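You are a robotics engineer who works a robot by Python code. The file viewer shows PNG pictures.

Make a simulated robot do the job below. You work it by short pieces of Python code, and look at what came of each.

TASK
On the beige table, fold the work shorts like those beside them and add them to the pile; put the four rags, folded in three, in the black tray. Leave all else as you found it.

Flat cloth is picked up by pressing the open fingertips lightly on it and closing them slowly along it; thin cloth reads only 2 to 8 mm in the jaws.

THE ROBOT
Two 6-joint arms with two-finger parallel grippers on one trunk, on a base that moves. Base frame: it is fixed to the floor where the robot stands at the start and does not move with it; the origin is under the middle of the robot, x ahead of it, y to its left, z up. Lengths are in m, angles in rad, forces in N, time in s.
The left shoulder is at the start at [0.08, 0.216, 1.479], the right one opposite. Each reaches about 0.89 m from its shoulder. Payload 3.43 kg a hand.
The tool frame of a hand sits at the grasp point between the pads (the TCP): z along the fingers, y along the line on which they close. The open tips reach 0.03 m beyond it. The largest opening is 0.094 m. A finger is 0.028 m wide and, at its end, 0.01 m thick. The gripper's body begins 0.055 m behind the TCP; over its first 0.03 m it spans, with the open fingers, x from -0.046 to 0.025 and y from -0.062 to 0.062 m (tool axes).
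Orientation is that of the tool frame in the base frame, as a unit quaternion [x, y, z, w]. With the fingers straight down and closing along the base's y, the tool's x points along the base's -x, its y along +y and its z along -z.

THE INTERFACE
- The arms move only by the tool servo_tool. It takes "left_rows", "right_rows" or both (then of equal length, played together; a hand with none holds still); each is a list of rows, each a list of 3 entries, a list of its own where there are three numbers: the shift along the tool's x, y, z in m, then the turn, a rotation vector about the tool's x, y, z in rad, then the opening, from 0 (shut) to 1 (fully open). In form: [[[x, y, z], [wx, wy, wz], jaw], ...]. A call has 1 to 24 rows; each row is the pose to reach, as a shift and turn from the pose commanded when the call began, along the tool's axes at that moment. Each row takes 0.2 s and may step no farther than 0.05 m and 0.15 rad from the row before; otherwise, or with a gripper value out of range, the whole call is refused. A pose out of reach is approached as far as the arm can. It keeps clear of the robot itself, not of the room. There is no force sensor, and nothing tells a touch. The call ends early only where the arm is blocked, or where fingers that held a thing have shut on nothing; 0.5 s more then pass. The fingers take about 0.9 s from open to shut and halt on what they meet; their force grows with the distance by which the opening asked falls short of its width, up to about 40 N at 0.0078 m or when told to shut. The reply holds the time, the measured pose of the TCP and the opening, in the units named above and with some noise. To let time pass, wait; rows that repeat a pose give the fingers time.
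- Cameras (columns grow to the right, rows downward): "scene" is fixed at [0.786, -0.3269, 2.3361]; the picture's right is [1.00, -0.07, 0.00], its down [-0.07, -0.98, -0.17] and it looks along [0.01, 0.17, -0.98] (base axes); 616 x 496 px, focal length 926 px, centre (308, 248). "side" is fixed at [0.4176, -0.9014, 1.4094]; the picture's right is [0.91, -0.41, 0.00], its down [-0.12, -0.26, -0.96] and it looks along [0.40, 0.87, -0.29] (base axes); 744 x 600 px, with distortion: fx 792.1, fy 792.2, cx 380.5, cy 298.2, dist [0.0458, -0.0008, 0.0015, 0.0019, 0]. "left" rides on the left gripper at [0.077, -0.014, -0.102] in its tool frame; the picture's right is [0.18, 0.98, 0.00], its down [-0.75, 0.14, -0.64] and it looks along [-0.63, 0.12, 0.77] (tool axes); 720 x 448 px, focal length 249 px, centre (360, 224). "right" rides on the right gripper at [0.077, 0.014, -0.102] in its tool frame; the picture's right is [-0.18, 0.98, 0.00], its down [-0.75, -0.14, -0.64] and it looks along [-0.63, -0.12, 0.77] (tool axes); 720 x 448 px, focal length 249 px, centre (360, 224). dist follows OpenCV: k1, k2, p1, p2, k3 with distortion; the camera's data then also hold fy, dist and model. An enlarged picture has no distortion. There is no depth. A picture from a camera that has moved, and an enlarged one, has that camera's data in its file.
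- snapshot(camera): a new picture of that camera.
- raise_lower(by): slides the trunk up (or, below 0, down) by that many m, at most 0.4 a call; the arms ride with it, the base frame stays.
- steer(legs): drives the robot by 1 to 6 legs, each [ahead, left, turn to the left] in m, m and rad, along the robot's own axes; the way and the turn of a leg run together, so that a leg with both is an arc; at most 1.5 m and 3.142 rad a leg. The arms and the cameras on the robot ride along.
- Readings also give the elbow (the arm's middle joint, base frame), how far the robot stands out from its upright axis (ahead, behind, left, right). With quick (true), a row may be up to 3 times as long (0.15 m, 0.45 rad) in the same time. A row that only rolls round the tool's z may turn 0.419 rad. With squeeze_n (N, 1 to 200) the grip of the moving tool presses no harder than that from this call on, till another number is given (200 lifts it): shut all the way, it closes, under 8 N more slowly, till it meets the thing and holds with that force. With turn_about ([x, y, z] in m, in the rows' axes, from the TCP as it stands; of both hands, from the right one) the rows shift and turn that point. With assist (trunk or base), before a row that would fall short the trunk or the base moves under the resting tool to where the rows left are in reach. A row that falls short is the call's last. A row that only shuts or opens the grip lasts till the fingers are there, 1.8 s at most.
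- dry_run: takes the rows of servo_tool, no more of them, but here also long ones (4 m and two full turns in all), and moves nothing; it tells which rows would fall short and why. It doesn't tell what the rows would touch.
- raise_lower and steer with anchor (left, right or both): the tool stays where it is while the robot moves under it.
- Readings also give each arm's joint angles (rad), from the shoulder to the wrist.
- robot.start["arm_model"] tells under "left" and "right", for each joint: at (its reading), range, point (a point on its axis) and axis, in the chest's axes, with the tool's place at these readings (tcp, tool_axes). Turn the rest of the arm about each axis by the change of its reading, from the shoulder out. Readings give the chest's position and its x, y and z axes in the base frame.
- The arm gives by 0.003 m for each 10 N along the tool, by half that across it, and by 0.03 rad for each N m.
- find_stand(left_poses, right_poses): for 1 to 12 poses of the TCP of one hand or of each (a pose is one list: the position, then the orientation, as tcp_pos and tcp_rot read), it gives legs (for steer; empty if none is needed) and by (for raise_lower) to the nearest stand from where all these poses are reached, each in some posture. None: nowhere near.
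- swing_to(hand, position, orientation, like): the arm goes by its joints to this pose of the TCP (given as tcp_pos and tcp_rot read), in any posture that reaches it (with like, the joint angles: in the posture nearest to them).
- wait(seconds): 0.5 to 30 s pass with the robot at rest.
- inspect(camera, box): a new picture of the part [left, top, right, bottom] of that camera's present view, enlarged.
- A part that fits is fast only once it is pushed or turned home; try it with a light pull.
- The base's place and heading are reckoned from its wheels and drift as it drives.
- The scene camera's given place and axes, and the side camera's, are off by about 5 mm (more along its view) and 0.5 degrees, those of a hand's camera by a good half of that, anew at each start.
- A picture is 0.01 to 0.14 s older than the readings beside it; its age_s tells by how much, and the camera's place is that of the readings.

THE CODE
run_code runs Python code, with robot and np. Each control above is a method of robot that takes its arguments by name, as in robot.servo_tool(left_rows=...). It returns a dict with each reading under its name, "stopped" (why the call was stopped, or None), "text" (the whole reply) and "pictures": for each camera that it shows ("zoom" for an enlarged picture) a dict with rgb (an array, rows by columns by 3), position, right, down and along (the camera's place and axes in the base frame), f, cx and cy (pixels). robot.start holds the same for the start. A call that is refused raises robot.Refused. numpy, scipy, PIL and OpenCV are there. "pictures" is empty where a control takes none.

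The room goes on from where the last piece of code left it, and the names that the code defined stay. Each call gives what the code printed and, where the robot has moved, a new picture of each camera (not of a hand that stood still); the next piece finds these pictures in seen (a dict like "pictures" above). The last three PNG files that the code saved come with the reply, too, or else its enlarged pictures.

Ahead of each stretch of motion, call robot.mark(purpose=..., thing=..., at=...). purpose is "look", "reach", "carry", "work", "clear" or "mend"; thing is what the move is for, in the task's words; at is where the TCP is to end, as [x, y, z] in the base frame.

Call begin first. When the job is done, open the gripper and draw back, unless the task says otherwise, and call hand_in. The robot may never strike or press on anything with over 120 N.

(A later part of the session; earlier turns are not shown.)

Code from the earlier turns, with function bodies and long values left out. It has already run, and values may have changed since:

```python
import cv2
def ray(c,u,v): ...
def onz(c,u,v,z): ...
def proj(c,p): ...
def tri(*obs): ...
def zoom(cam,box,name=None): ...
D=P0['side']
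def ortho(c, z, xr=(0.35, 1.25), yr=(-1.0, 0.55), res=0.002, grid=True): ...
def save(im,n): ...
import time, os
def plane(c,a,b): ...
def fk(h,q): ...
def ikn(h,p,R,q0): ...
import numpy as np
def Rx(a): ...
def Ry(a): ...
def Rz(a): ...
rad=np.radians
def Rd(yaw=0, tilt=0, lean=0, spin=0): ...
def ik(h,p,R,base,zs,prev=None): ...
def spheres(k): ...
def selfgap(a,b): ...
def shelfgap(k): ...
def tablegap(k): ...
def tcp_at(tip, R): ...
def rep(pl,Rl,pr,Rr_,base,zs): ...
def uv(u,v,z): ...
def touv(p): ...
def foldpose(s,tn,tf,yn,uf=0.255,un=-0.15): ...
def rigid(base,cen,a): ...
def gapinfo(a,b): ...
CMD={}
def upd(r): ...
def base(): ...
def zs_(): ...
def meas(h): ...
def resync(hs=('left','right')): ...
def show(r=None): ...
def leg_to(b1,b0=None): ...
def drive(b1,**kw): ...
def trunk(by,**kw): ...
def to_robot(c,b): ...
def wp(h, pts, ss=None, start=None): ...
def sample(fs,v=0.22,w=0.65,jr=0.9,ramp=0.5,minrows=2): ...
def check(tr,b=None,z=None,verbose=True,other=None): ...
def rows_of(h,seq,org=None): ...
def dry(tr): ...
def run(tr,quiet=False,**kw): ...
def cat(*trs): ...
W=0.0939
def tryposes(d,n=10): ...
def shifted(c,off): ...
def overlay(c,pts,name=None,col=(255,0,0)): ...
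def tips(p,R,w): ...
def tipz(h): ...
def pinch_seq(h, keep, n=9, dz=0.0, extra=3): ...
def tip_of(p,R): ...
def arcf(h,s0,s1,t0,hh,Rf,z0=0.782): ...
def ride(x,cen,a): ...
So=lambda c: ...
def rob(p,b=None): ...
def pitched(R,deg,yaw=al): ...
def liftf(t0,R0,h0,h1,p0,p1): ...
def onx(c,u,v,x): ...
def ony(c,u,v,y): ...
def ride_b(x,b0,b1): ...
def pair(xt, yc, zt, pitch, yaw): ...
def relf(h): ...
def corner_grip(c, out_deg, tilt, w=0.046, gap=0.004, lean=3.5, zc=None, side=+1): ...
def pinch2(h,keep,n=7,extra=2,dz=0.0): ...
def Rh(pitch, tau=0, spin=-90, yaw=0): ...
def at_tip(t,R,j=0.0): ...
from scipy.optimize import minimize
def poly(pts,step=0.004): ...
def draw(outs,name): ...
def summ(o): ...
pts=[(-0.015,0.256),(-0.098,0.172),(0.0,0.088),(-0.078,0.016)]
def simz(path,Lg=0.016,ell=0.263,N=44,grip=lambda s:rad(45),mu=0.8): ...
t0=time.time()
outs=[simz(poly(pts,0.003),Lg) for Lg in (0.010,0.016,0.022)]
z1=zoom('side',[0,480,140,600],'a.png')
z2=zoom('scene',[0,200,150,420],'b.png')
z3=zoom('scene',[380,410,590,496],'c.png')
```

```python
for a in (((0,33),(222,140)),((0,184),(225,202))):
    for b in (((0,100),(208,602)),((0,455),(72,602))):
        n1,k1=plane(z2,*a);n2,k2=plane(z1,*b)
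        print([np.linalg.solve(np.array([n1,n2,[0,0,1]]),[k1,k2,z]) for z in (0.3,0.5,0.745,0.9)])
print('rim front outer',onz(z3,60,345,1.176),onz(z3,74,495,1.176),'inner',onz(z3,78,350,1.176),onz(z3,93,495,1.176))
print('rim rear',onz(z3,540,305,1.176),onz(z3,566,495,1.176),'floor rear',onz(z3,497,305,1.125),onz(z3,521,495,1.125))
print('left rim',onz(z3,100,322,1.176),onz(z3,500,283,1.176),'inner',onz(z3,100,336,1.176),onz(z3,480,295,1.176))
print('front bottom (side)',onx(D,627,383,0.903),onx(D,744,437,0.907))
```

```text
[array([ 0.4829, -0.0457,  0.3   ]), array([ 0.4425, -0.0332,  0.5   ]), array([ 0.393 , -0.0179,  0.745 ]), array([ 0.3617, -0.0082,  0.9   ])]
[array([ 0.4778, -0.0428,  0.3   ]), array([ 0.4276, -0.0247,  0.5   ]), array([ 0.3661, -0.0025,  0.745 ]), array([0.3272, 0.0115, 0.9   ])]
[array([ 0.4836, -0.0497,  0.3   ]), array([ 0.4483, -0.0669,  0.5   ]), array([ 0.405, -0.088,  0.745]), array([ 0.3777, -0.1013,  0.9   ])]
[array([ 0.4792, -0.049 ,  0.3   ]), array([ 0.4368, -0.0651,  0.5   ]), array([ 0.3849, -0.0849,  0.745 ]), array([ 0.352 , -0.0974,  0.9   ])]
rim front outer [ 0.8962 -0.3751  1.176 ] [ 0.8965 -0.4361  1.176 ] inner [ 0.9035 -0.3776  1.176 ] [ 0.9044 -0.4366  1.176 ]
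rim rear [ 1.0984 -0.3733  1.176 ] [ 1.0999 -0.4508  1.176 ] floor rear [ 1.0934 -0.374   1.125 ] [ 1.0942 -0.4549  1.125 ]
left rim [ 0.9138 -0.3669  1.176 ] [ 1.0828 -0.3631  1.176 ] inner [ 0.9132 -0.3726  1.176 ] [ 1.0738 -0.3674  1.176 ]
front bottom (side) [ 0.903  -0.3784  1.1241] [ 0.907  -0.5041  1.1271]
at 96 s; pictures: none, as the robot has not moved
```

```python
ZF=1.126;YC=-0.54
def hold(x,z,pitch,yc=YC,sep=0.243,tl=25,tr_=12,spr=-90,spl=-90,j=0.0,dzl=0.0,dxl=0.0):
    return dict(left=at_tip((x+dxl,yc+sep/2,z+dzl),Rh(pitch,tl,spl),j),right=at_tip((x,yc-sep/2,z),Rh(pitch,tr_,spr),j))
def zway(xf,zf=ZF,**k):
    return [hold(xf+a,zf+b,p,**k) for a,b,p in ((-0.002,0.275,62),(-0.015,0.256,62),(-0.098,0.172,60),(0.006,0.085,60),(-0.063,0.044,42))]
for b in ((0.256,-0.10,-15),(0.27,-0.12,-9),(0.27,-0.125,-12)):
  for z in (1.48,1.42):
    ws=zway(1.095);bb=(b[0],b[1],rad(b[2]))
    print(b,z,[[round(0.684-ik(h,*w[h][:2],bb,z)['dist'],3) for w in ws] for h in CMD])
```

```text
(0.256, -0.1, -15) 1.48 [[np.float64(0.026), np.float64(0.037), np.float64(0.092), np.float64(-0.002), np.float64(0.021)], [np.float64(0.008), np.float64(0.02), np.float64(0.087), np.float64(-0.019), np.float64(0.005)]]
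(0.256, -0.1, -15) 1.42 [[np.float64(0.022), np.float64(0.034), np.float64(0.096), np.float64(0.01), np.float64(0.032)], [np.float64(0.003), np.float64(0.017), np.float64(0.091), np.float64(-0.009), np.float64(0.015)]]
(0.27, -0.12, -9) 1.48 [[np.float64(0.026), np.float64(0.036), np.float64(0.092), np.float64(-0.003), np.float64(0.021)], [np.float64(0.049), np.float64(0.062), np.float64(0.128), np.float64(0.021), np.float64(0.045)]]
(0.27, -0.12, -9) 1.42 [[np.float64(0.021), np.float64(0.033), np.float64(0.097), np.float64(0.009), np.float64(0.032)], [np.float64(0.044), np.float64(0.058), np.float64(0.132), np.float64(0.032), np.float64(0.056)]]
(0.27, -0.125, -12) 1.48 [[np.float64(0.041), np.float64(0.051), np.float64(0.107), np.float64(0.012), np.float64(0.035)], [np.float64(0.041), np.float64(0.054), np.float64(0.121), np.float64(0.013), np.float64(0.038)]]
(0.27, -0.125, -12) 1.42 [[np.float64(0.036), np.float64(0.048), np.float64(0.112), np.float64(0.024), np.float64(0.047)], [np.float64(0.036), np.float64(0.05), np.float64(0.125), np.float64(0.024), np.float64(0.048)]]
at 96 s; pictures: none, as the robot has not moved
```

```python
robot.mark(purpose='carry',thing='green rag',at=[1.065,-0.41,1.42])
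drive((0.27,-0.125,rad(-12)))
for h in CMD: CMD[h][2]=0.0
w1=hold(1.02,1.465,60,yc=-0.22,sep=0.235,tl=18,tr_=4);w2=hold(1.06,1.46,62,yc=-0.50,sep=0.243,tl=24,tr_=11);w3=hold(1.075,1.425,62)
tr=sample({h:wp(h,[w1[h],w2[h],w3[h]]) for h in CMD},v=0.2,ramp=0.8);check(tr)
if 'every row' in dry(tr)['text']: run(tr)
```

```text
t 97.4 base [ 0.2714 -0.1253 -0.217 ] zs 1.480 | L [0.9716 0.0171 1.4553] err(mm) [0. 0. 0.] 0.0deg w 0.0018 | R [ 0.9833 -0.1886  1.4564] err(mm) [0. 0. 0.] 0.0deg w 0.0063
17 rows {'self': (0.072, 0), 'Lreach': (0.057, 16), 'Llim': (0.141, 0), 'Lshelf': (0.172, 0), 'Ltable': (0.428, 0), 'Lsing': (1.081, 16), 'Rreach': (0.056, 16), 'Rlim': (0.407, 3), 'Rshelf': (0.264, 5), 'Rtable': (0.483, 0), 'Rsing': (1.13, 16), 'L-dq': (-0.126, 13), 'R-dq': (-0.105, 13)}
DRY: every row is in reach
t 102.0 base [ 0.2713 -0.1253 -0.217 ] zs 1.480 | L [ 1.0489 -0.4041  1.4391] err(mm) [-2.1  1.7  1.3] 0.3deg w 0.0018 | R [ 1.0472 -0.6537  1.4403] err(mm) [-1.9  1.6  1.5] 0.2deg w 0.0063
at 102 s; pictures: scene, right, left, side
```

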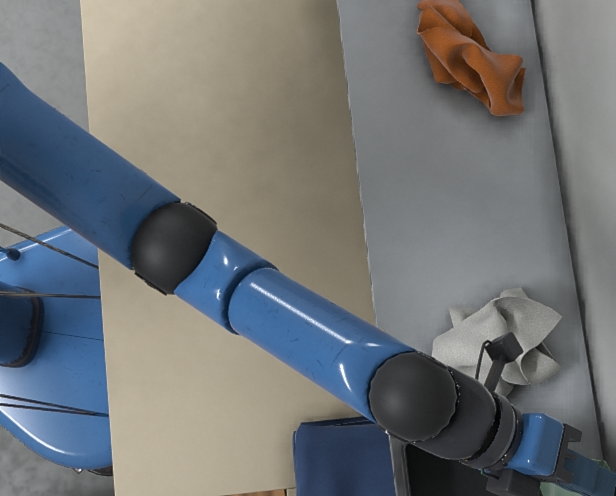

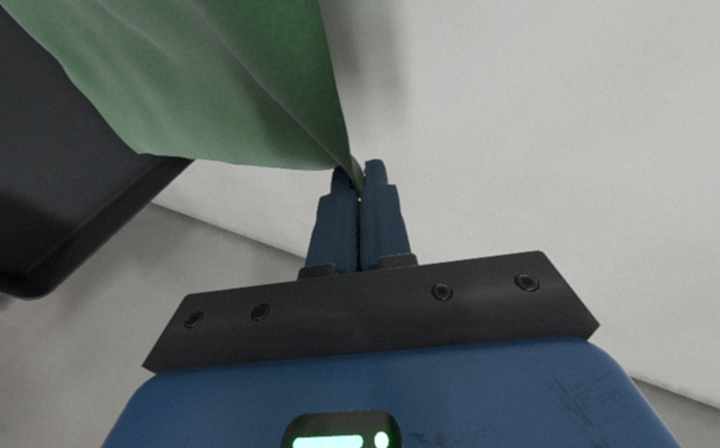

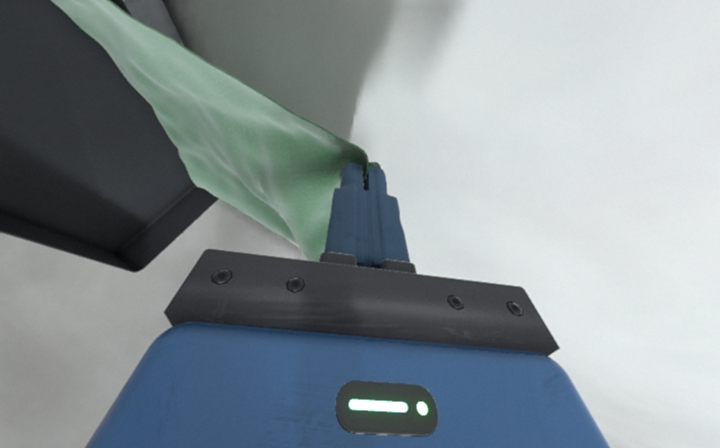

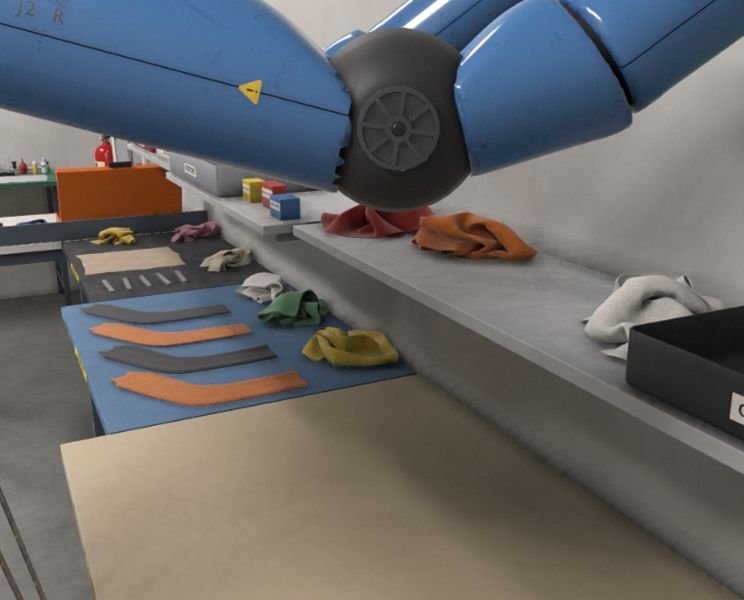

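```python
def upright(c,target,f=420,size=(720,600)):
    a=np.array(target,float)-c['position'];a/=np.linalg.norm(a);r=np.cross(a,[0,0,1.]);r/=np.linalg.norm(r);d=np.cross(a,r)
    v=dict(position=np.array(c['position']),right=r,down=d,along=a,f=f,cx=size[0]/2,cy=size[1]/2)
    uu,vv=np.meshgrid(np.arange(size[0])+.5,np.arange(size[1])+.5)
    P=v['position']+((uu-v['cx'])/f)[...,None]*r+((vv-v['cy'])/f)[...,None]*d+a
    uv_=proj(c,P).astype(np.float32);uv_[(P-c['position'])@c['along']<0.05]=-10
    v['rgb']=cv2.remap(c['rgb'],uv_[...,0]-.5,uv_[...,1]-.5,cv2.INTER_CUBIC);return v
def lines(c,polys,col=(255,0,0),im=None):
    im=np.ascontiguousarray(c['rgb'].copy()) if im is None else im
    for P in polys:
        P=np.array(P,float);Q=np.concatenate([np.linspace(a,b,20) for a,b in zip(P,P[1:])])
        ok=(Q-c['position'])@c['along']>0.02;q=proj(c,Q[ok])
        for u,v in q:
            if abs(u)<5000 and abs(v)<5000: cv2.circle(im,(int(u),int(v)),1,col,-1)
    return im
def rect(x0,x1,y0,y1,z): return [(x0,y0,z),(x1,y0,z),(x1,y1,z),(x0,y1,z),(x0,y0,z)]
TR=[rect(0.9035,1.107,-0.366,-0.712,1.176),rect(0.911,1.101,-0.373,-0.705,1.125)]
def bright(im,g=0.7): return (255*(im/255.)**g).astype(np.uint8)
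vl=upright(seen['left'],(1.05,-0.55,1.25),f=380);vr=upright(seen['right'],(1.05,-0.68,1.27),f=380)
save(bright(lines(vl,TR)),'a.png');save(bright(lines(vr,TR)),'b.png')
print(tri((seen['left'],195,184),(seen['right'],138,153)), tri((seen['left'],137,270),(seen['right'],32,298)))
```

```text
(array([ 1.0723, -0.6784,  1.1488]), [0.0023, 0.0023]) (array([ 0.922 , -0.7085,  1.1771]), [0.0045, 0.0045])
at 102 s; pictures: a.png, b.png
```

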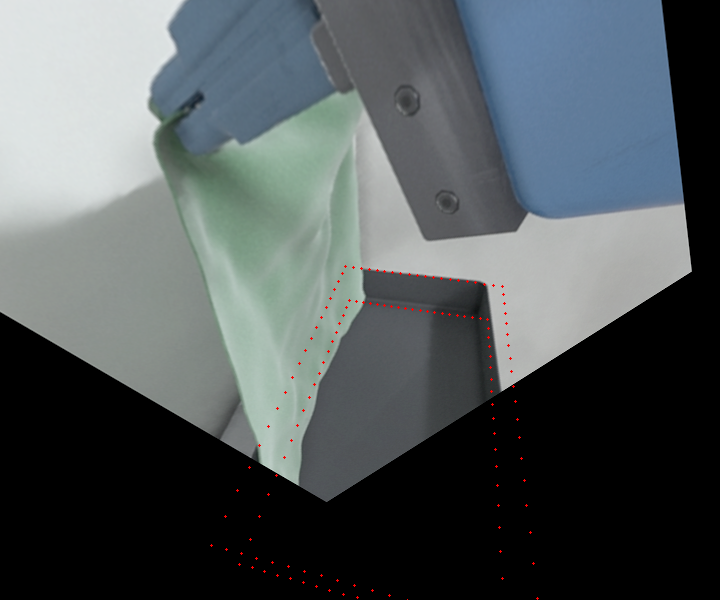

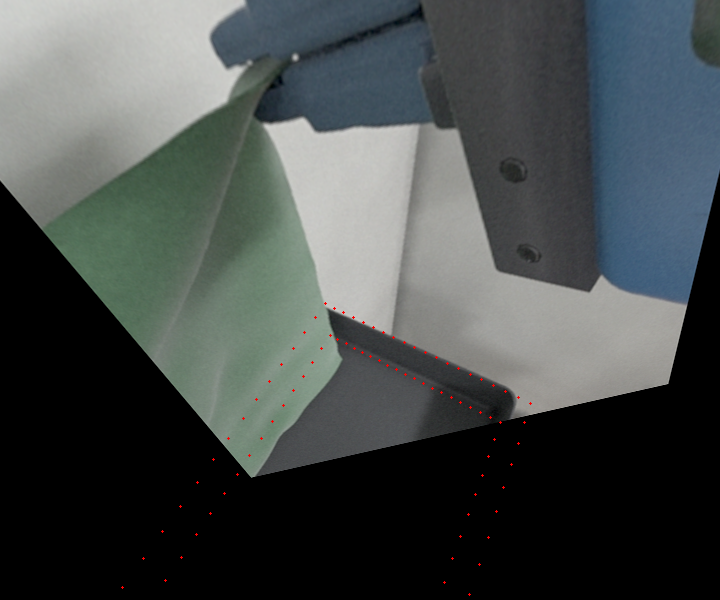

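```python
for x in (1.06,1.07,1.08): print(onx(vr,45,230,x),onx(vr,232,100,x),onx(vr,160,355,x))
print(onx(vl,298,485,1.075),onx(vl,320,375,1.07),onx(vl,258,440,1.08))
save(bright(lines(seen['right'],[[(1.075,-0.66,1.425),(1.075,-0.42,1.425)]])),'a.png')
```

```text
[ 1.06   -0.571   1.4369] [ 1.06  -0.627  1.435] [ 1.06   -0.5688  1.3824]
[ 1.07   -0.5729  1.4299] [ 1.07   -0.636   1.4277] [ 1.07   -0.5704  1.3685]
[ 1.08   -0.5748  1.4229] [ 1.08   -0.645   1.4205] [ 1.08   -0.572   1.3546]
[ 1.075  -0.4313  1.1421] [ 1.07   -0.4898  1.2134] [ 1.08   -0.4051  1.2461]
at 102 s; pictures: a.png
```

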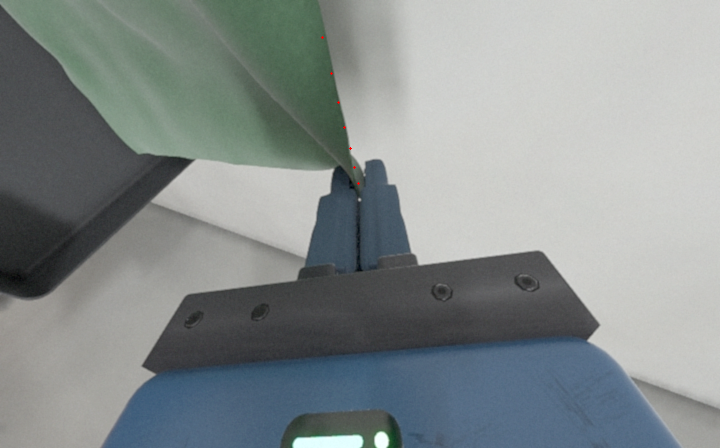

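```python
za=zoom('right',[120,0,420,200]);save(bright(za['rgb']),'a.png')
zb=zoom('left',[150,80,420,270]);save(bright(zb['rgb'],1.3),'b.png')
```

```text
at 103 s; pictures: a.png, b.png
```

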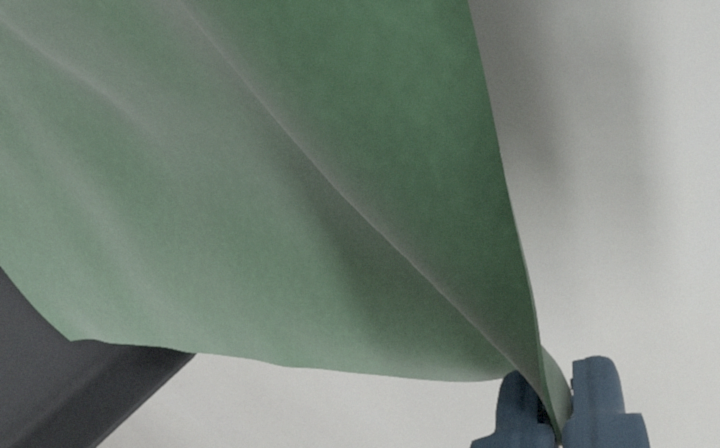

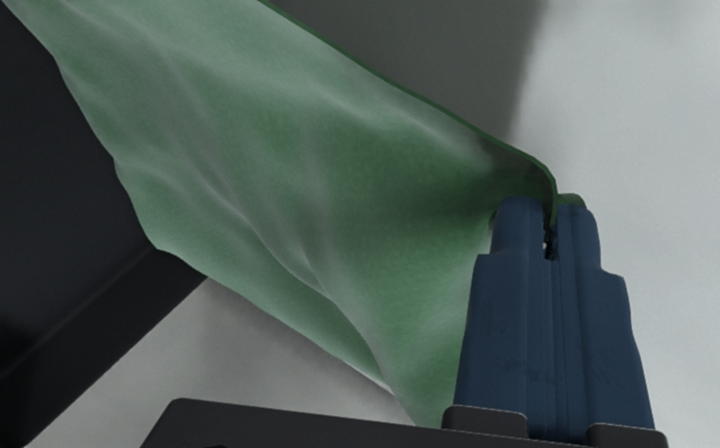

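```python
TY=rad(1.9)
def hold(x,z,pitch,yc=YC,sep=0.25,tl=25,tr_=12,spr=-90,spl=-90,j=0.0,dzl=0.0,dxl=0.0,yaw=1.9):
    v=Rz(rad(yaw))@np.array([0,sep/2,0]);c=np.array([x,yc,z])
    return dict(left=at_tip(c+v+[dxl,0,dzl],Rh(pitch,tl,spl,yaw),j),right=at_tip(c-v,Rh(pitch,tr_,spr,yaw),j))
def through(ws,start=None,**k):
    return sample({h:wp(h,[w[h] for w in ws],start=None if start is None else start[h]) for h in ws[0]},**k)
def last(tr): return {h:tr[h][-1] for h in tr}
xf=1.098
robot.mark(purpose='work',thing='green rag',at=[1.01,-0.41,1.19])
t1=through([hold(xf-0.004,ZF+0.281,64),hold(xf-0.017,ZF+0.261,63),hold(xf-0.100,ZF+0.176,60)],v=0.09,ramp=0.4)
check(t1);run(t1)
def views(tgt=(1.03,-0.52,1.17),f=380):
    l=robot.snapshot(camera='left')['pictures']['left'];r=robot.snapshot(camera='right')['pictures']['right']
    vl=upright(l,tgt,f=f);vr=upright(r,(tgt[0],-0.66,tgt[2]),f=f)
    save(bright(lines(vl,TR)),'a.png');save(bright(lines(vr,TR)),'b.png');return vl,vr
def rrect(x0,x1,y0,y1,z): return [(x+0.033*(-0.37-y),y+0.033*(x-1.0),z) for x,y,z in rect(x0,x1,y0,y1,z)]
TR=[rrect(0.9045,1.107,-0.366,-0.712,1.176),rrect(0.912,1.101,-0.373,-0.705,1.125)]
vl,vr=views()
```

```text
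12 rows {'self': (0.108, 0), 'Lreach': (0.05, 1), 'Llim': (0.882, 11), 'Lshelf': (0.17, 11), 'Ltable': (0.419, 11), 'Lsing': (0.996, 2), 'Rreach': (0.038, 2), 'Rlim': (0.83, 11), 'Rshelf': (0.171, 11), 'Rtable': (0.423, 11), 'Rsing': (0.985, 2), 'L-dq': (-0.054, 3), 'R-dq': (-0.085, 1)}
t 105.6 base [ 0.2713 -0.1254 -0.217 ] zs 1.480 | L [ 0.9681 -0.4014  1.3161] err(mm) [-1.8  1.8  0.5] 0.2deg w 0.0018 | R [ 0.9756 -0.6579  1.3185] err(mm) [-0.9  1.6  1.8] 0.4deg w 0.0063
at 106 s; pictures: scene, right, left, side, a.png, b.png
```

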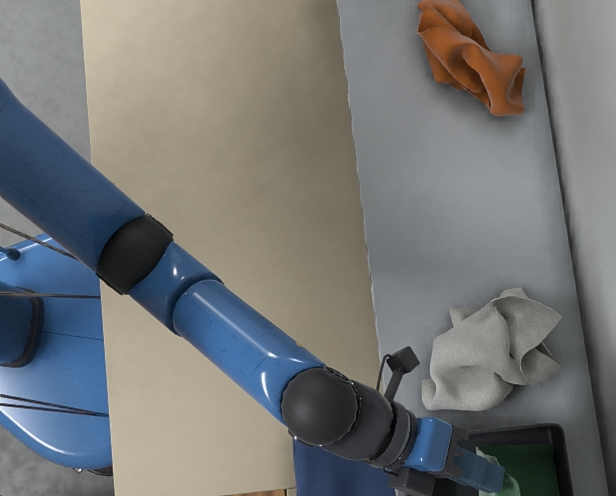

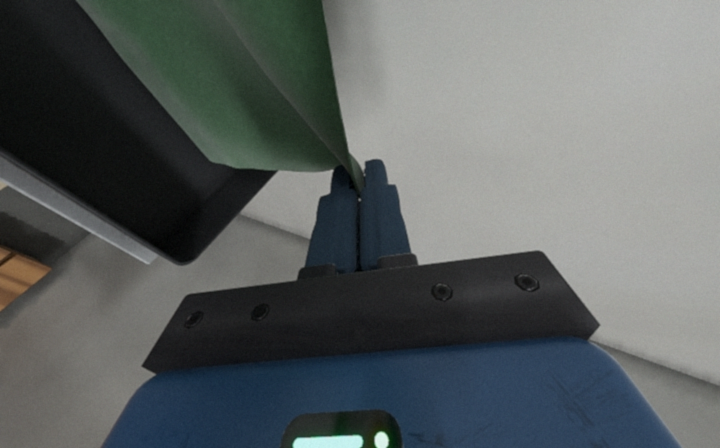

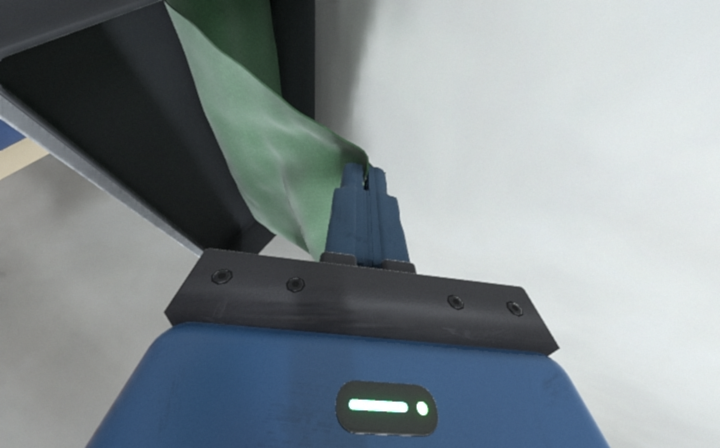

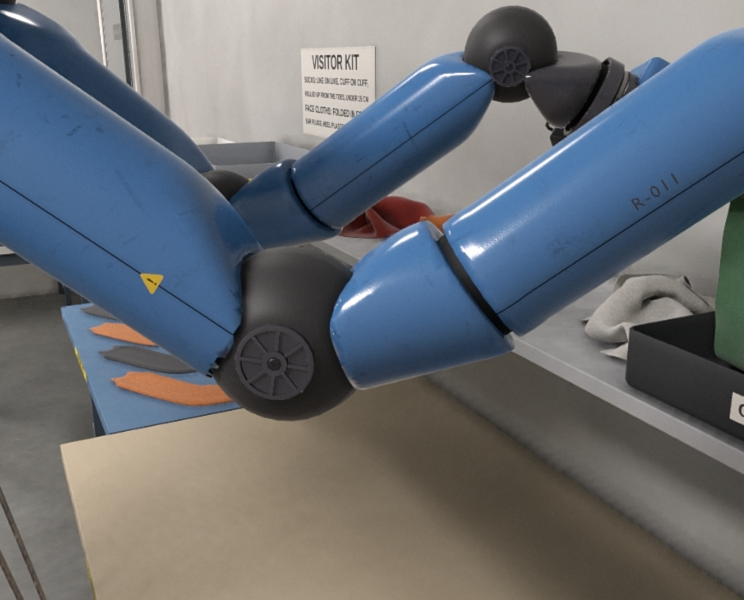

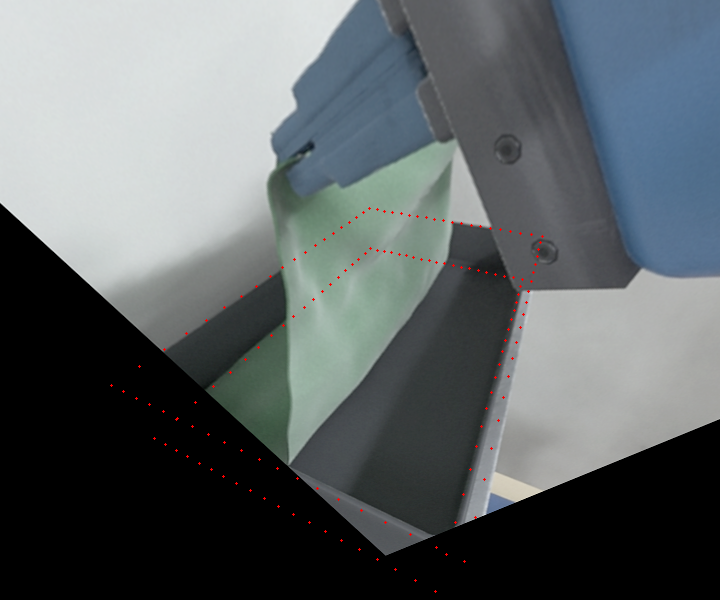

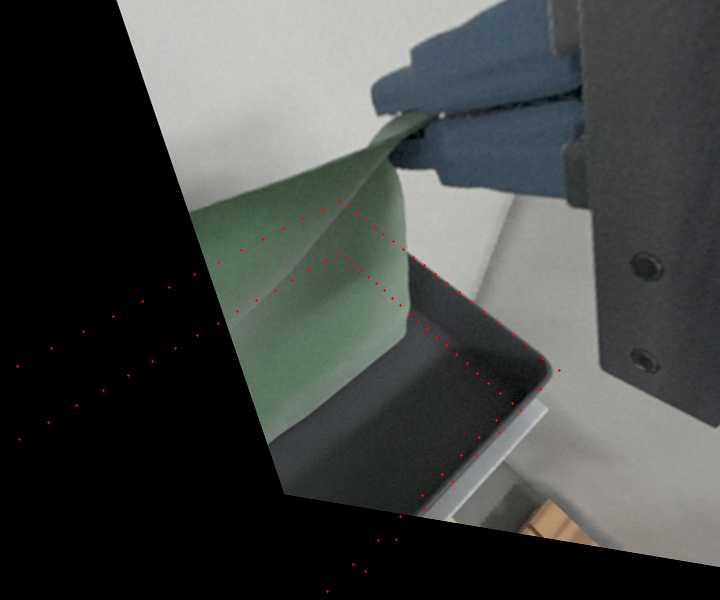

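```python
print('bend',onz(vr,404,338,1.133),onz(vr,270,444,1.133),onz(vl,292,463,1.133),onz(vl,350,397,1.133))
t2=through([hold(xf+0.005,ZF+0.089,66)],v=0.09,ramp=0.4)
t3=through([hold(xf-0.035,ZF+0.058,54),hold(xf-0.066,ZF+0.046,42)],start=last(t2),v=0.08,ramp=0.4)
tr=cat(t2,t3);check(tr)
if 'every row' in dry(tr)['text']: run(tr)
vl,vr=views((1.04,-0.5,1.14),f=450)
zc=zoom('scene',[440,400,600,496],'c.png')
```

```text
bend [ 1.0044 -0.6814  1.133 ] [ 0.9984 -0.5647  1.133 ] [ 1.0074 -0.3939  1.133 ] [ 1.0031 -0.4553  1.133 ]
17 rows {'self': (0.114, 16), 'Lreach': (0.021, 9), 'Llim': (0.681, 9), 'Lshelf': (0.044, 16), 'Ltable': (0.41, 13), 'Lsing': (0.532, 9), 'Rreach': (0.01, 9), 'Rlim': (0.534, 9), 'Rshelf': (0.045, 16), 'Rtable': (0.414, 13), 'Rsing': (0.508, 9), 'L-dq': (-0.101, 8), 'R-dq': (-0.134, 8)}
DRY: every row is in reach
t 109.8 base [ 0.2714 -0.1253 -0.217 ] zs 1.480 | L [ 1.0074 -0.401   1.1928] err(mm) [-1.9  2.   0.6] 0.3deg w 0.0018 | R [ 1.0151 -0.6576  1.1952] err(mm) [-1.2  1.7  1.4] 0.2deg w 0.0063
at 110 s; pictures: scene, right, left, side, a.png, b.png, c.png
```

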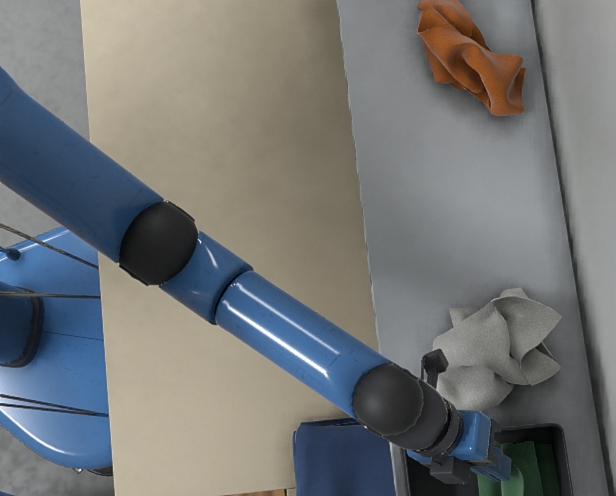

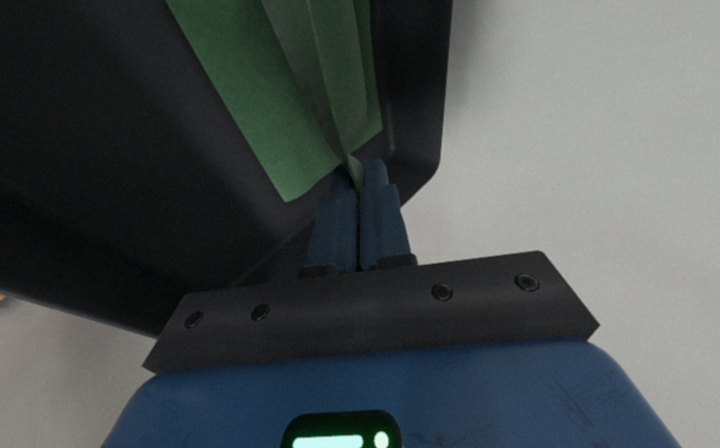

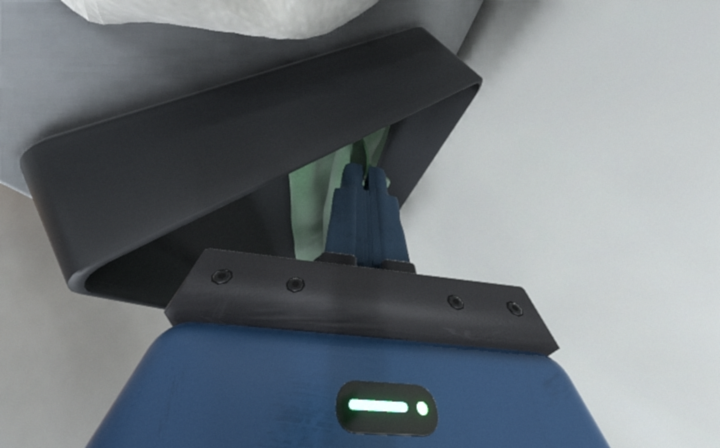

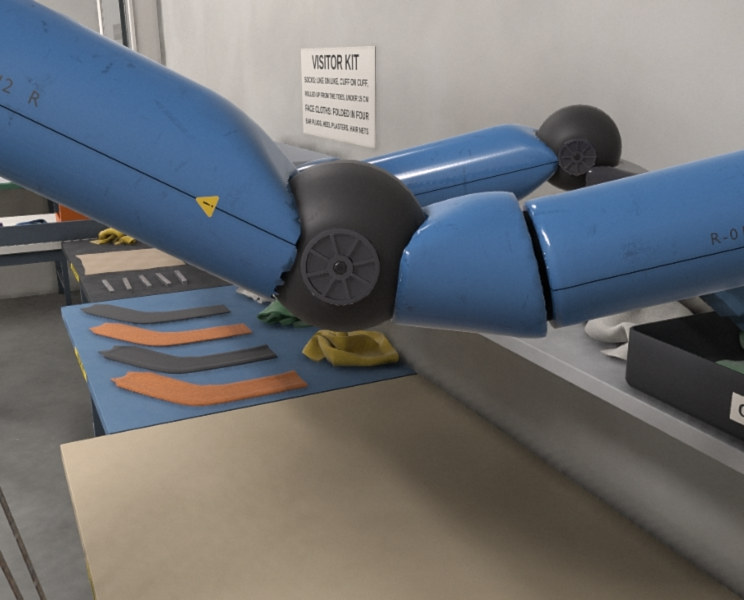

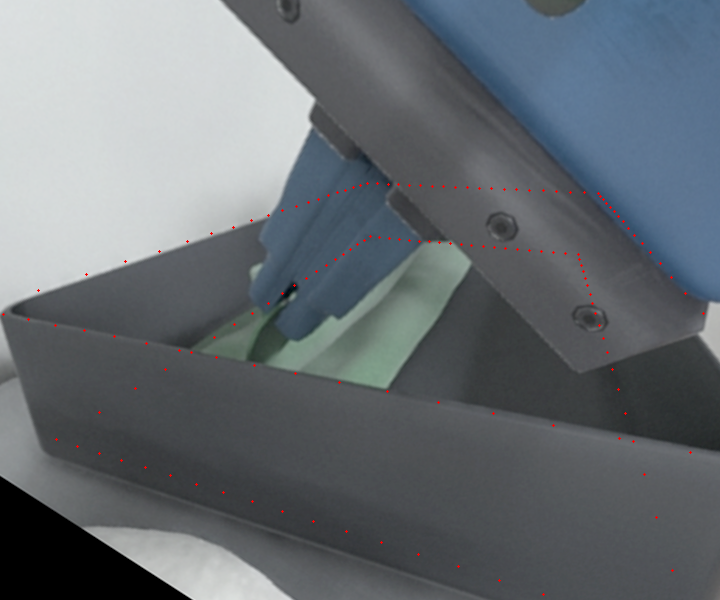

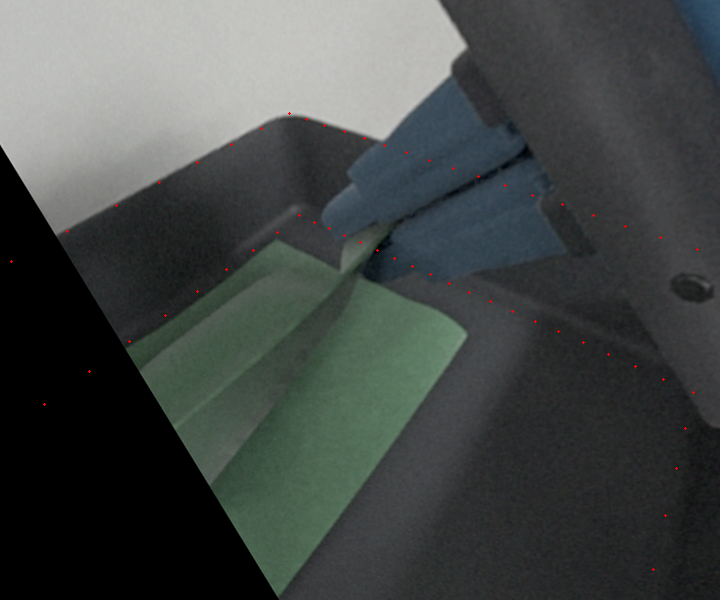

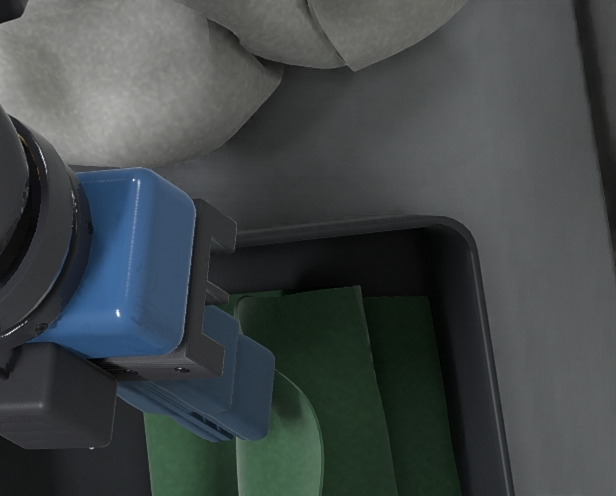

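```python
Z=So(zc)
print('L bottom edge',onz(Z,430,297,1.128),onz(Z,460,495,1.128))
print('L far fold',onz(Z,360,287,1.137),onz(Z,397,495,1.135))
print('L near fold',onz(Z,145,420,1.134),onz(Z,152,495,1.134))
print('L belly',onz(Z,237,300,1.15),onz(Z,238,495,1.15),'top edge',onz(Z,322,450,1.17))
print('R bottom edge',onz(vr,278,240,1.128),onz(vr,128,347,1.128))
print('R far fold',onz(vr,283,267,1.138),onz(vr,140,372,1.138))
print('R near fold',onz(vr,467,333,1.134),onz(vr,279,595,1.134))
print('L near fold (left cam)',onz(vl,387,387,1.134),onz(vl,470,262,1.134))
```

```text
L bottom edge [ 1.1005 -0.3928  1.128 ] [ 1.1028 -0.4568  1.128 ]
L far fold [ 1.0756 -0.3874  1.137 ] [ 1.0805 -0.4546  1.135 ]
L near fold [ 1.001 -0.425  1.134] [ 1.0008 -0.4489  1.134 ]
L belly [ 1.0321 -0.388   1.15  ] [ 1.0257 -0.4493  1.15  ] top edge [ 1.0499 -0.4354  1.17  ]
R bottom edge [ 1.1037 -0.6773  1.128 ] [ 1.1037 -0.5943  1.128 ]
R far fold [ 1.0793 -0.6572  1.138 ] [ 1.0809 -0.5882  1.138 ]
R near fold [ 1.0002 -0.6754  1.134 ] [ 0.9975 -0.5701  1.134 ]
L near fold (left cam) [ 1.0009 -0.4324  1.134 ] [ 1.0005 -0.6177  1.134 ]
at 110 s; pictures: none, as the robot has not moved
```

```python
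def summ(o,ell):
    x,z,_=o[-1];dx=np.sign(np.diff(x));i=np.where(dx[1:]!=dx[:-1])[0]+1
    return 'mat %s x %s'%(np.round(i*ell/(len(x)-1),3),np.round(x[i],3))
done=[(-0.019,0.261),(-0.102,0.176),(0.003,0.087),(-0.037,0.055),(-0.068,0.043)]
outs=[]
for ell,Lg in ((0.275,0.010),(0.28,0.012),(0.278,0.016)):
    o=simz(poly(done,0.003),Lg,ell);print(ell,Lg,summ(o,ell))
    o=simz(poly(done+[(-0.04,0.068),(-0.003,0.072),(-0.035,0.048),(-0.066,0.036)],0.003),Lg,ell);print('   mended',summ(o,ell));outs.append(o)
draw(outs,'a.png')
```

```text
0.275 0.01 mat [0.1   0.188] x [-0.099 -0.016]
   mended mat [0.1   0.194] x [-0.099 -0.011]
0.28 0.012 mat [0.102 0.191] x [-0.1   -0.017]
   mended mat [0.102 0.197] x [-0.1   -0.012]
0.278 0.016 mat [0.101 0.202] x [-0.097 -0.007]
   mended mat [0.101 0.202] x [-0.097 -0.005]
at 110 s; pictures: a.png
```

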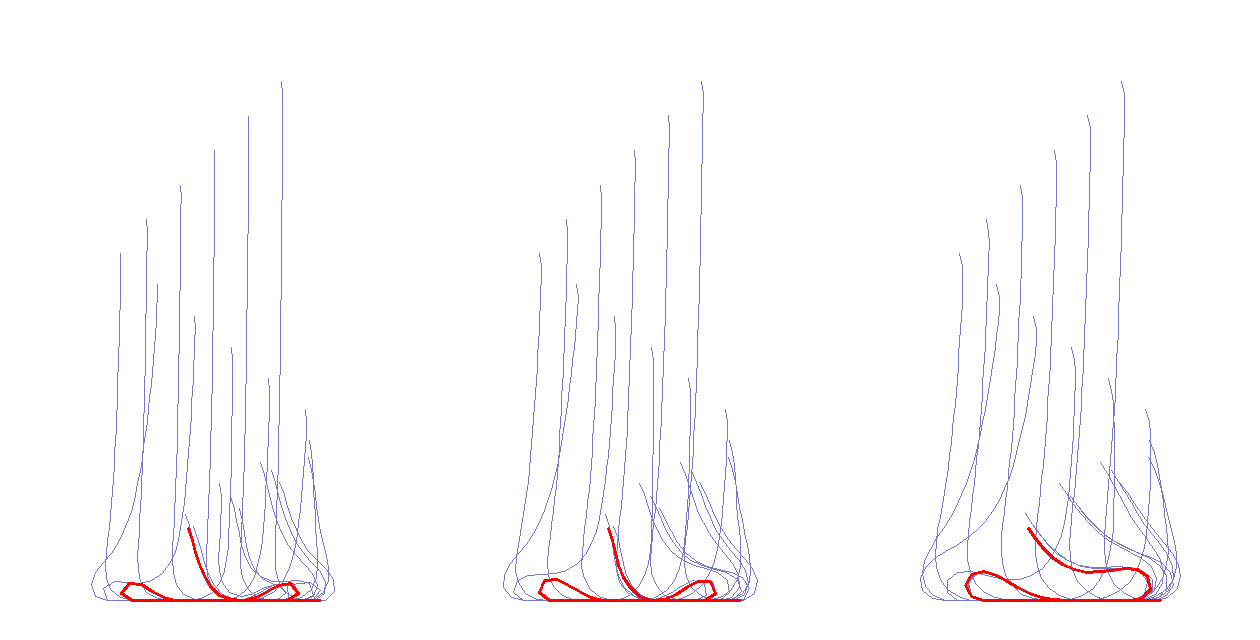

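```python
def rimgap(x):
    p,R,j=x;pts=[]
    for a in (-0.03,0.026):
        for b in np.linspace(-0.062,0.062,9):
            for c in (-0.055,-0.085): pts.append((a,b,c))
    w=j*W/2
    for a in (-0.014,0.014):
        for c in np.linspace(-0.055,0.03,10):
            for s in (-1,1): pts.append((a,s*(w+(0.014 if c>0.008 else 0.019)),c))
    for a in (0.06,0.1):
        for b in (-0.035,0.035):
            for c in (-0.09,-0.13): pts.append((a,b,c))
    P=p+np.array(pts)@R.T
    X=P[:,0]-0.033*(-0.37-P[:,1]);Y=P[:,1]-0.033*(P[:,0]-1.0)
    dx=np.maximum(0.908-X,X-1.104);dy=np.maximum(Y+0.369,-0.709-Y)
    d=np.where((dx<0)&(dy<0),-np.maximum(dx,dy),np.hypot(np.maximum(dx,0),np.maximum(dy,0)))-0.004
    return float(np.hypot(np.maximum(d,0),np.maximum(P[:,2]-1.177,0)).min())
for h2,x2 in ((0.078,0.002),(0.074,0.002),(0.07,0.0)):
    pth=[(-0.017,0.264),(-0.094,0.182),(x2,h2),(-0.032,0.05),(-0.066,0.034)]
    o=simz(poly(pth,0.003),0.0095,0.277);print(h2,x2,summ(o,0.277))
for x,z,pt in ((1.102,0.074,58),(1.102,0.074,62),(1.034,0.034,36),(1.034,0.04,40)):
    w=hold(x,ZF+z,pt,tl=30,tr_=18);print(x,z,pt,[(round(0.684-ik(h,*w[h][:2],base(),zs_())['dist'],3),round(rimgap(w[h]),3)) for h in w])
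print([rimgap(CMD[h]) for h in CMD])
```

```text
0.078 0.002 mat [0.101 0.195] x [-0.099 -0.008]
0.074 0.002 mat [0.101 0.195] x [-0.099 -0.008]
0.07 0.0 mat [0.101 0.195] x [-0.1  -0.01]
1.102 0.074 58 [(np.float64(0.018), 0.009), (np.float64(0.006), 0.011)]
1.102 0.074 62 [(np.float64(0.02), 0.008), (np.float64(0.009), 0.011)]
1.034 0.034 36 [(np.float64(0.035), 0.006), (np.float64(0.02), 0.024)]
1.034 0.04 40 [(np.float64(0.043), 0.008), (np.float64(0.03), 0.021)]
[0.008902601123213718, 0.01979138462765982]
at 110 s; pictures: none, as the robot has not moved
```

```python
robot.mark(purpose='mend',thing='green rag',at=[1.01,-0.41,1.19])
xf=1.102
K=dict(tl=25,tr_=16)
t1=through([hold(1.035,ZF+0.11,52,**K),hold(xf-0.093,ZF+0.185,58,**K)],v=0.13,ramp=0.4)
t2=through([hold(xf+0.001,ZF+0.080,62,**K)],start=last(t1),v=0.09,ramp=0.4)
t3=through([hold(xf-0.037,ZF+0.052,50,**K),hold(xf-0.070,ZF+0.040,39,**K)],start=last(t2),v=0.08,ramp=0.4)
tr=cat(t1,t2,t3);check(tr);print([min(rimgap(x) for x in tr[h]) for h in tr])
run(t1,quiet=True);run(cat(t2,t3))
vl,vr=views((1.04,-0.5,1.14),f=450)
zc=zoom('scene',[440,400,600,496],'c.png')
```

```text
25 rows {'self': (0.105, 3), 'Lreach': (0.017, 17), 'Llim': (0.635, 17), 'Lshelf': (0.039, 24), 'Ltable': (0.412, 21), 'Lsing': (0.567, 17), 'Rreach': (0.009, 17), 'Rlim': (0.506, 17), 'Rshelf': (0.039, 24), 'Rtable': (0.414, 20), 'Rsing': (0.518, 17), 'L-dq': (-0.104, 16), 'R-dq': (-0.135, 16)}
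[0.006628734516717586, 0.015123641989963382]
t 116.7 base [ 0.2714 -0.1254 -0.217 ] zs 1.480 | L [ 1.0096 -0.4016  1.1888] err(mm) [-0.7  1.4  1.7] 0.1deg w 0.0018 | R [ 1.0168 -0.6553  1.19  ] err(mm) [-0.9  2.   1.6] 0.3deg w 0.0060
at 117 s; pictures: scene, right, left, side, a.png, b.png, c.png
```

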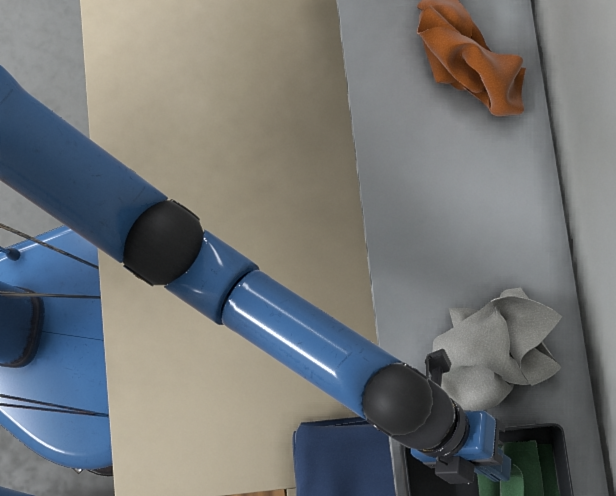

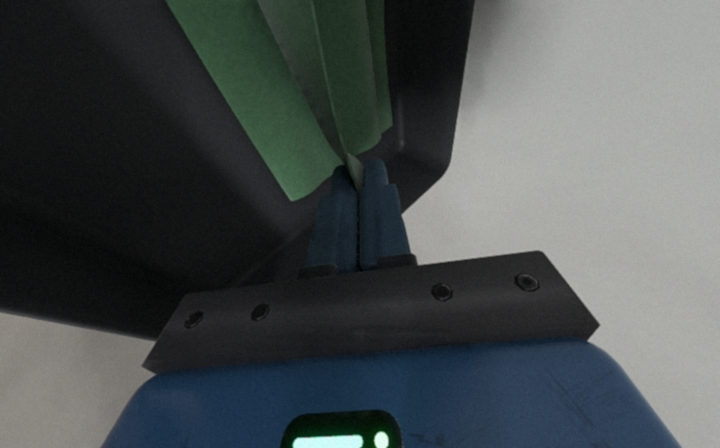

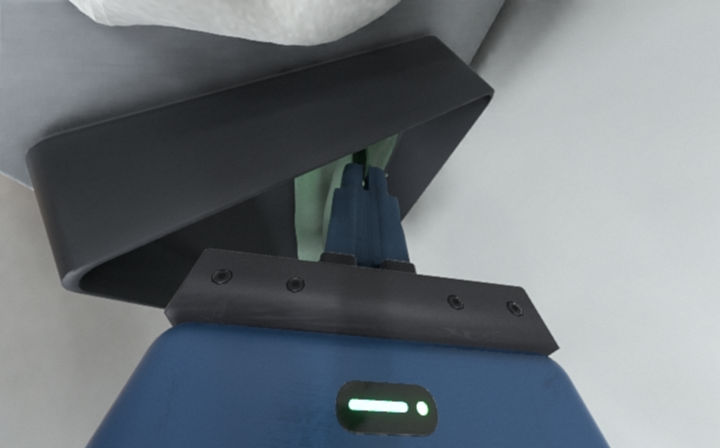

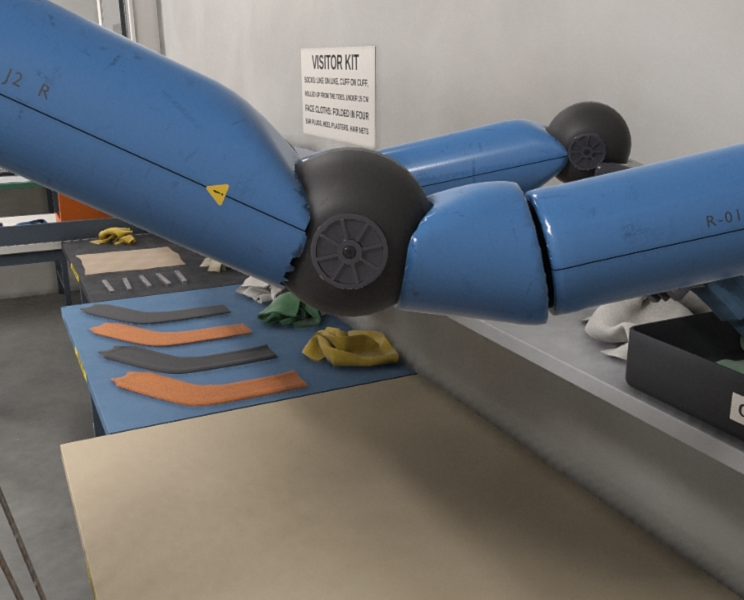

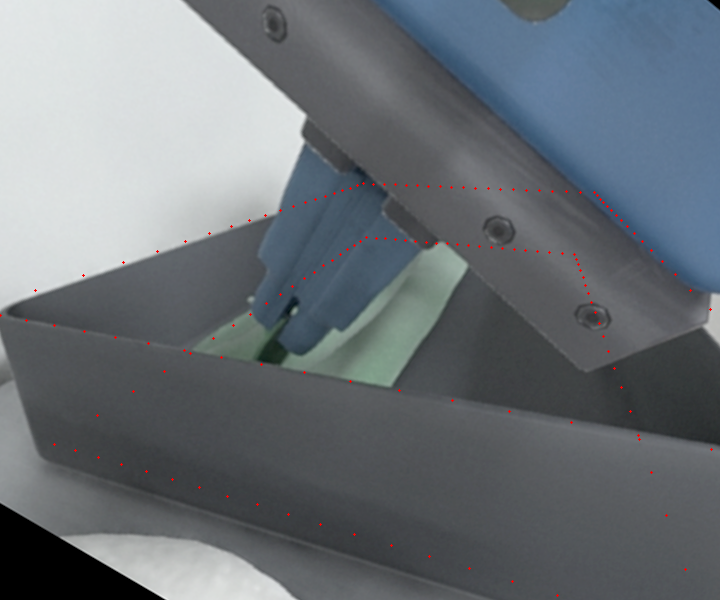

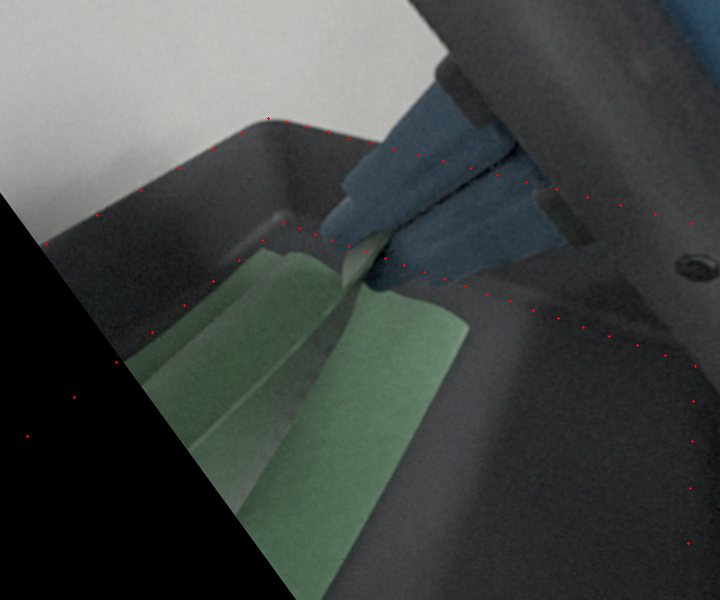

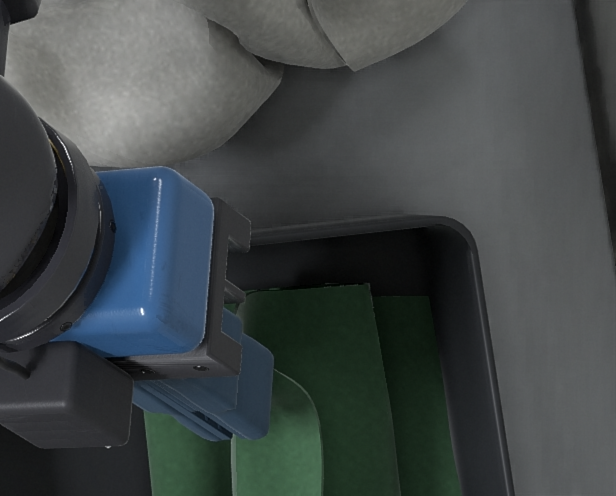

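```python
K=dict(tl=20,tr_=16,sep=0.257,yc=YC+0.0035)
robot.mark(purpose='work',thing='green rag',at=[1.0,-0.40,1.185])
t1=through([hold(1.012,ZF+0.036,37,**K)],v=0.05,ramp=0.3)
t2=through([hold(1.008,ZF+0.038,37,j=0.3,**K),hold(0.99,ZF+0.046,37,j=0.34,**K),hold(0.965,ZF+0.11,42,j=0.4,**K)],start=last(t1),v=0.1,jr=0.5,ramp=0.3)
tr=cat(t1,t2);check(tr);print([np.round([rimgap(x) for x in tr[h]],3) for h in tr])
```

```text
14 rows {'self': (0.103, 13), 'Lreach': (0.039, 0), 'Llim': (0.633, 13), 'Lshelf': (0.035, 3), 'Ltable': (0.419, 0), 'Lsing': (1.046, 0), 'Rreach': (0.031, 0), 'Rlim': (0.614, 13), 'Rshelf': (0.036, 5), 'Rtable': (0.419, 11), 'Rsing': (1.075, 0), 'L-dq': (-0.089, 8), 'R-dq': (-0.108, 8)}
[array([0.009, 0.01 , 0.009, 0.008, 0.007, 0.006, 0.006, 0.006, 0.006,
       0.01 , 0.016, 0.023, 0.033, 0.039]), array([0.018, 0.012, 0.008, 0.007, 0.007, 0.008, 0.008, 0.009, 0.018,
       0.018, 0.018, 0.028, 0.036, 0.043])]
at 117 s; pictures: none, as the robot has not moved
```

```python
t1=through([hold(1.012,ZF+0.039,37,**K)],v=0.05,ramp=0.3)
t2=through([hold(1.008,ZF+0.041,37,j=0.3,**K),hold(0.99,ZF+0.049,37,j=0.34,**K),hold(0.97,ZF+0.11,42,j=0.4,**K),hold(0.96,ZF+0.16,45,j=0.45,**K)],start=last(t1),v=0.12,jr=0.5,ramp=0.3)
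run(t1,quiet=True)
robot.mark(purpose='clear',thing='green rag',at=[0.94,-0.40,1.31])
run(t2)
l=robot.snapshot(camera='left')['pictures']['left'];r=robot.snapshot(camera='right')['pictures']['right']
save(bright(ortho(l,1.135,xr=(0.88,1.14),yr=(-0.74,-0.34),res=0.0006)),'a.png');save(bright(ortho(r,1.135,xr=(0.88,1.14),yr=(-0.74,-0.34),res=0.0006)),'b.png')
zc=zoom('scene',[440,400,600,496],'c.png')
```

```text
t 122.1 base [ 0.2713 -0.1254 -0.217 ] zs 1.480 | L [ 0.934  -0.3961  1.3066] err(mm) [-1.5  2.4  0.7] 0.3deg w 0.0426 | R [ 0.9425 -0.6558  1.308 ] err(mm) [-1.1  1.5  1.6] 0.3deg w 0.0423
at 122 s; pictures: scene, right, left, side, a.png, b.png, c.png
```

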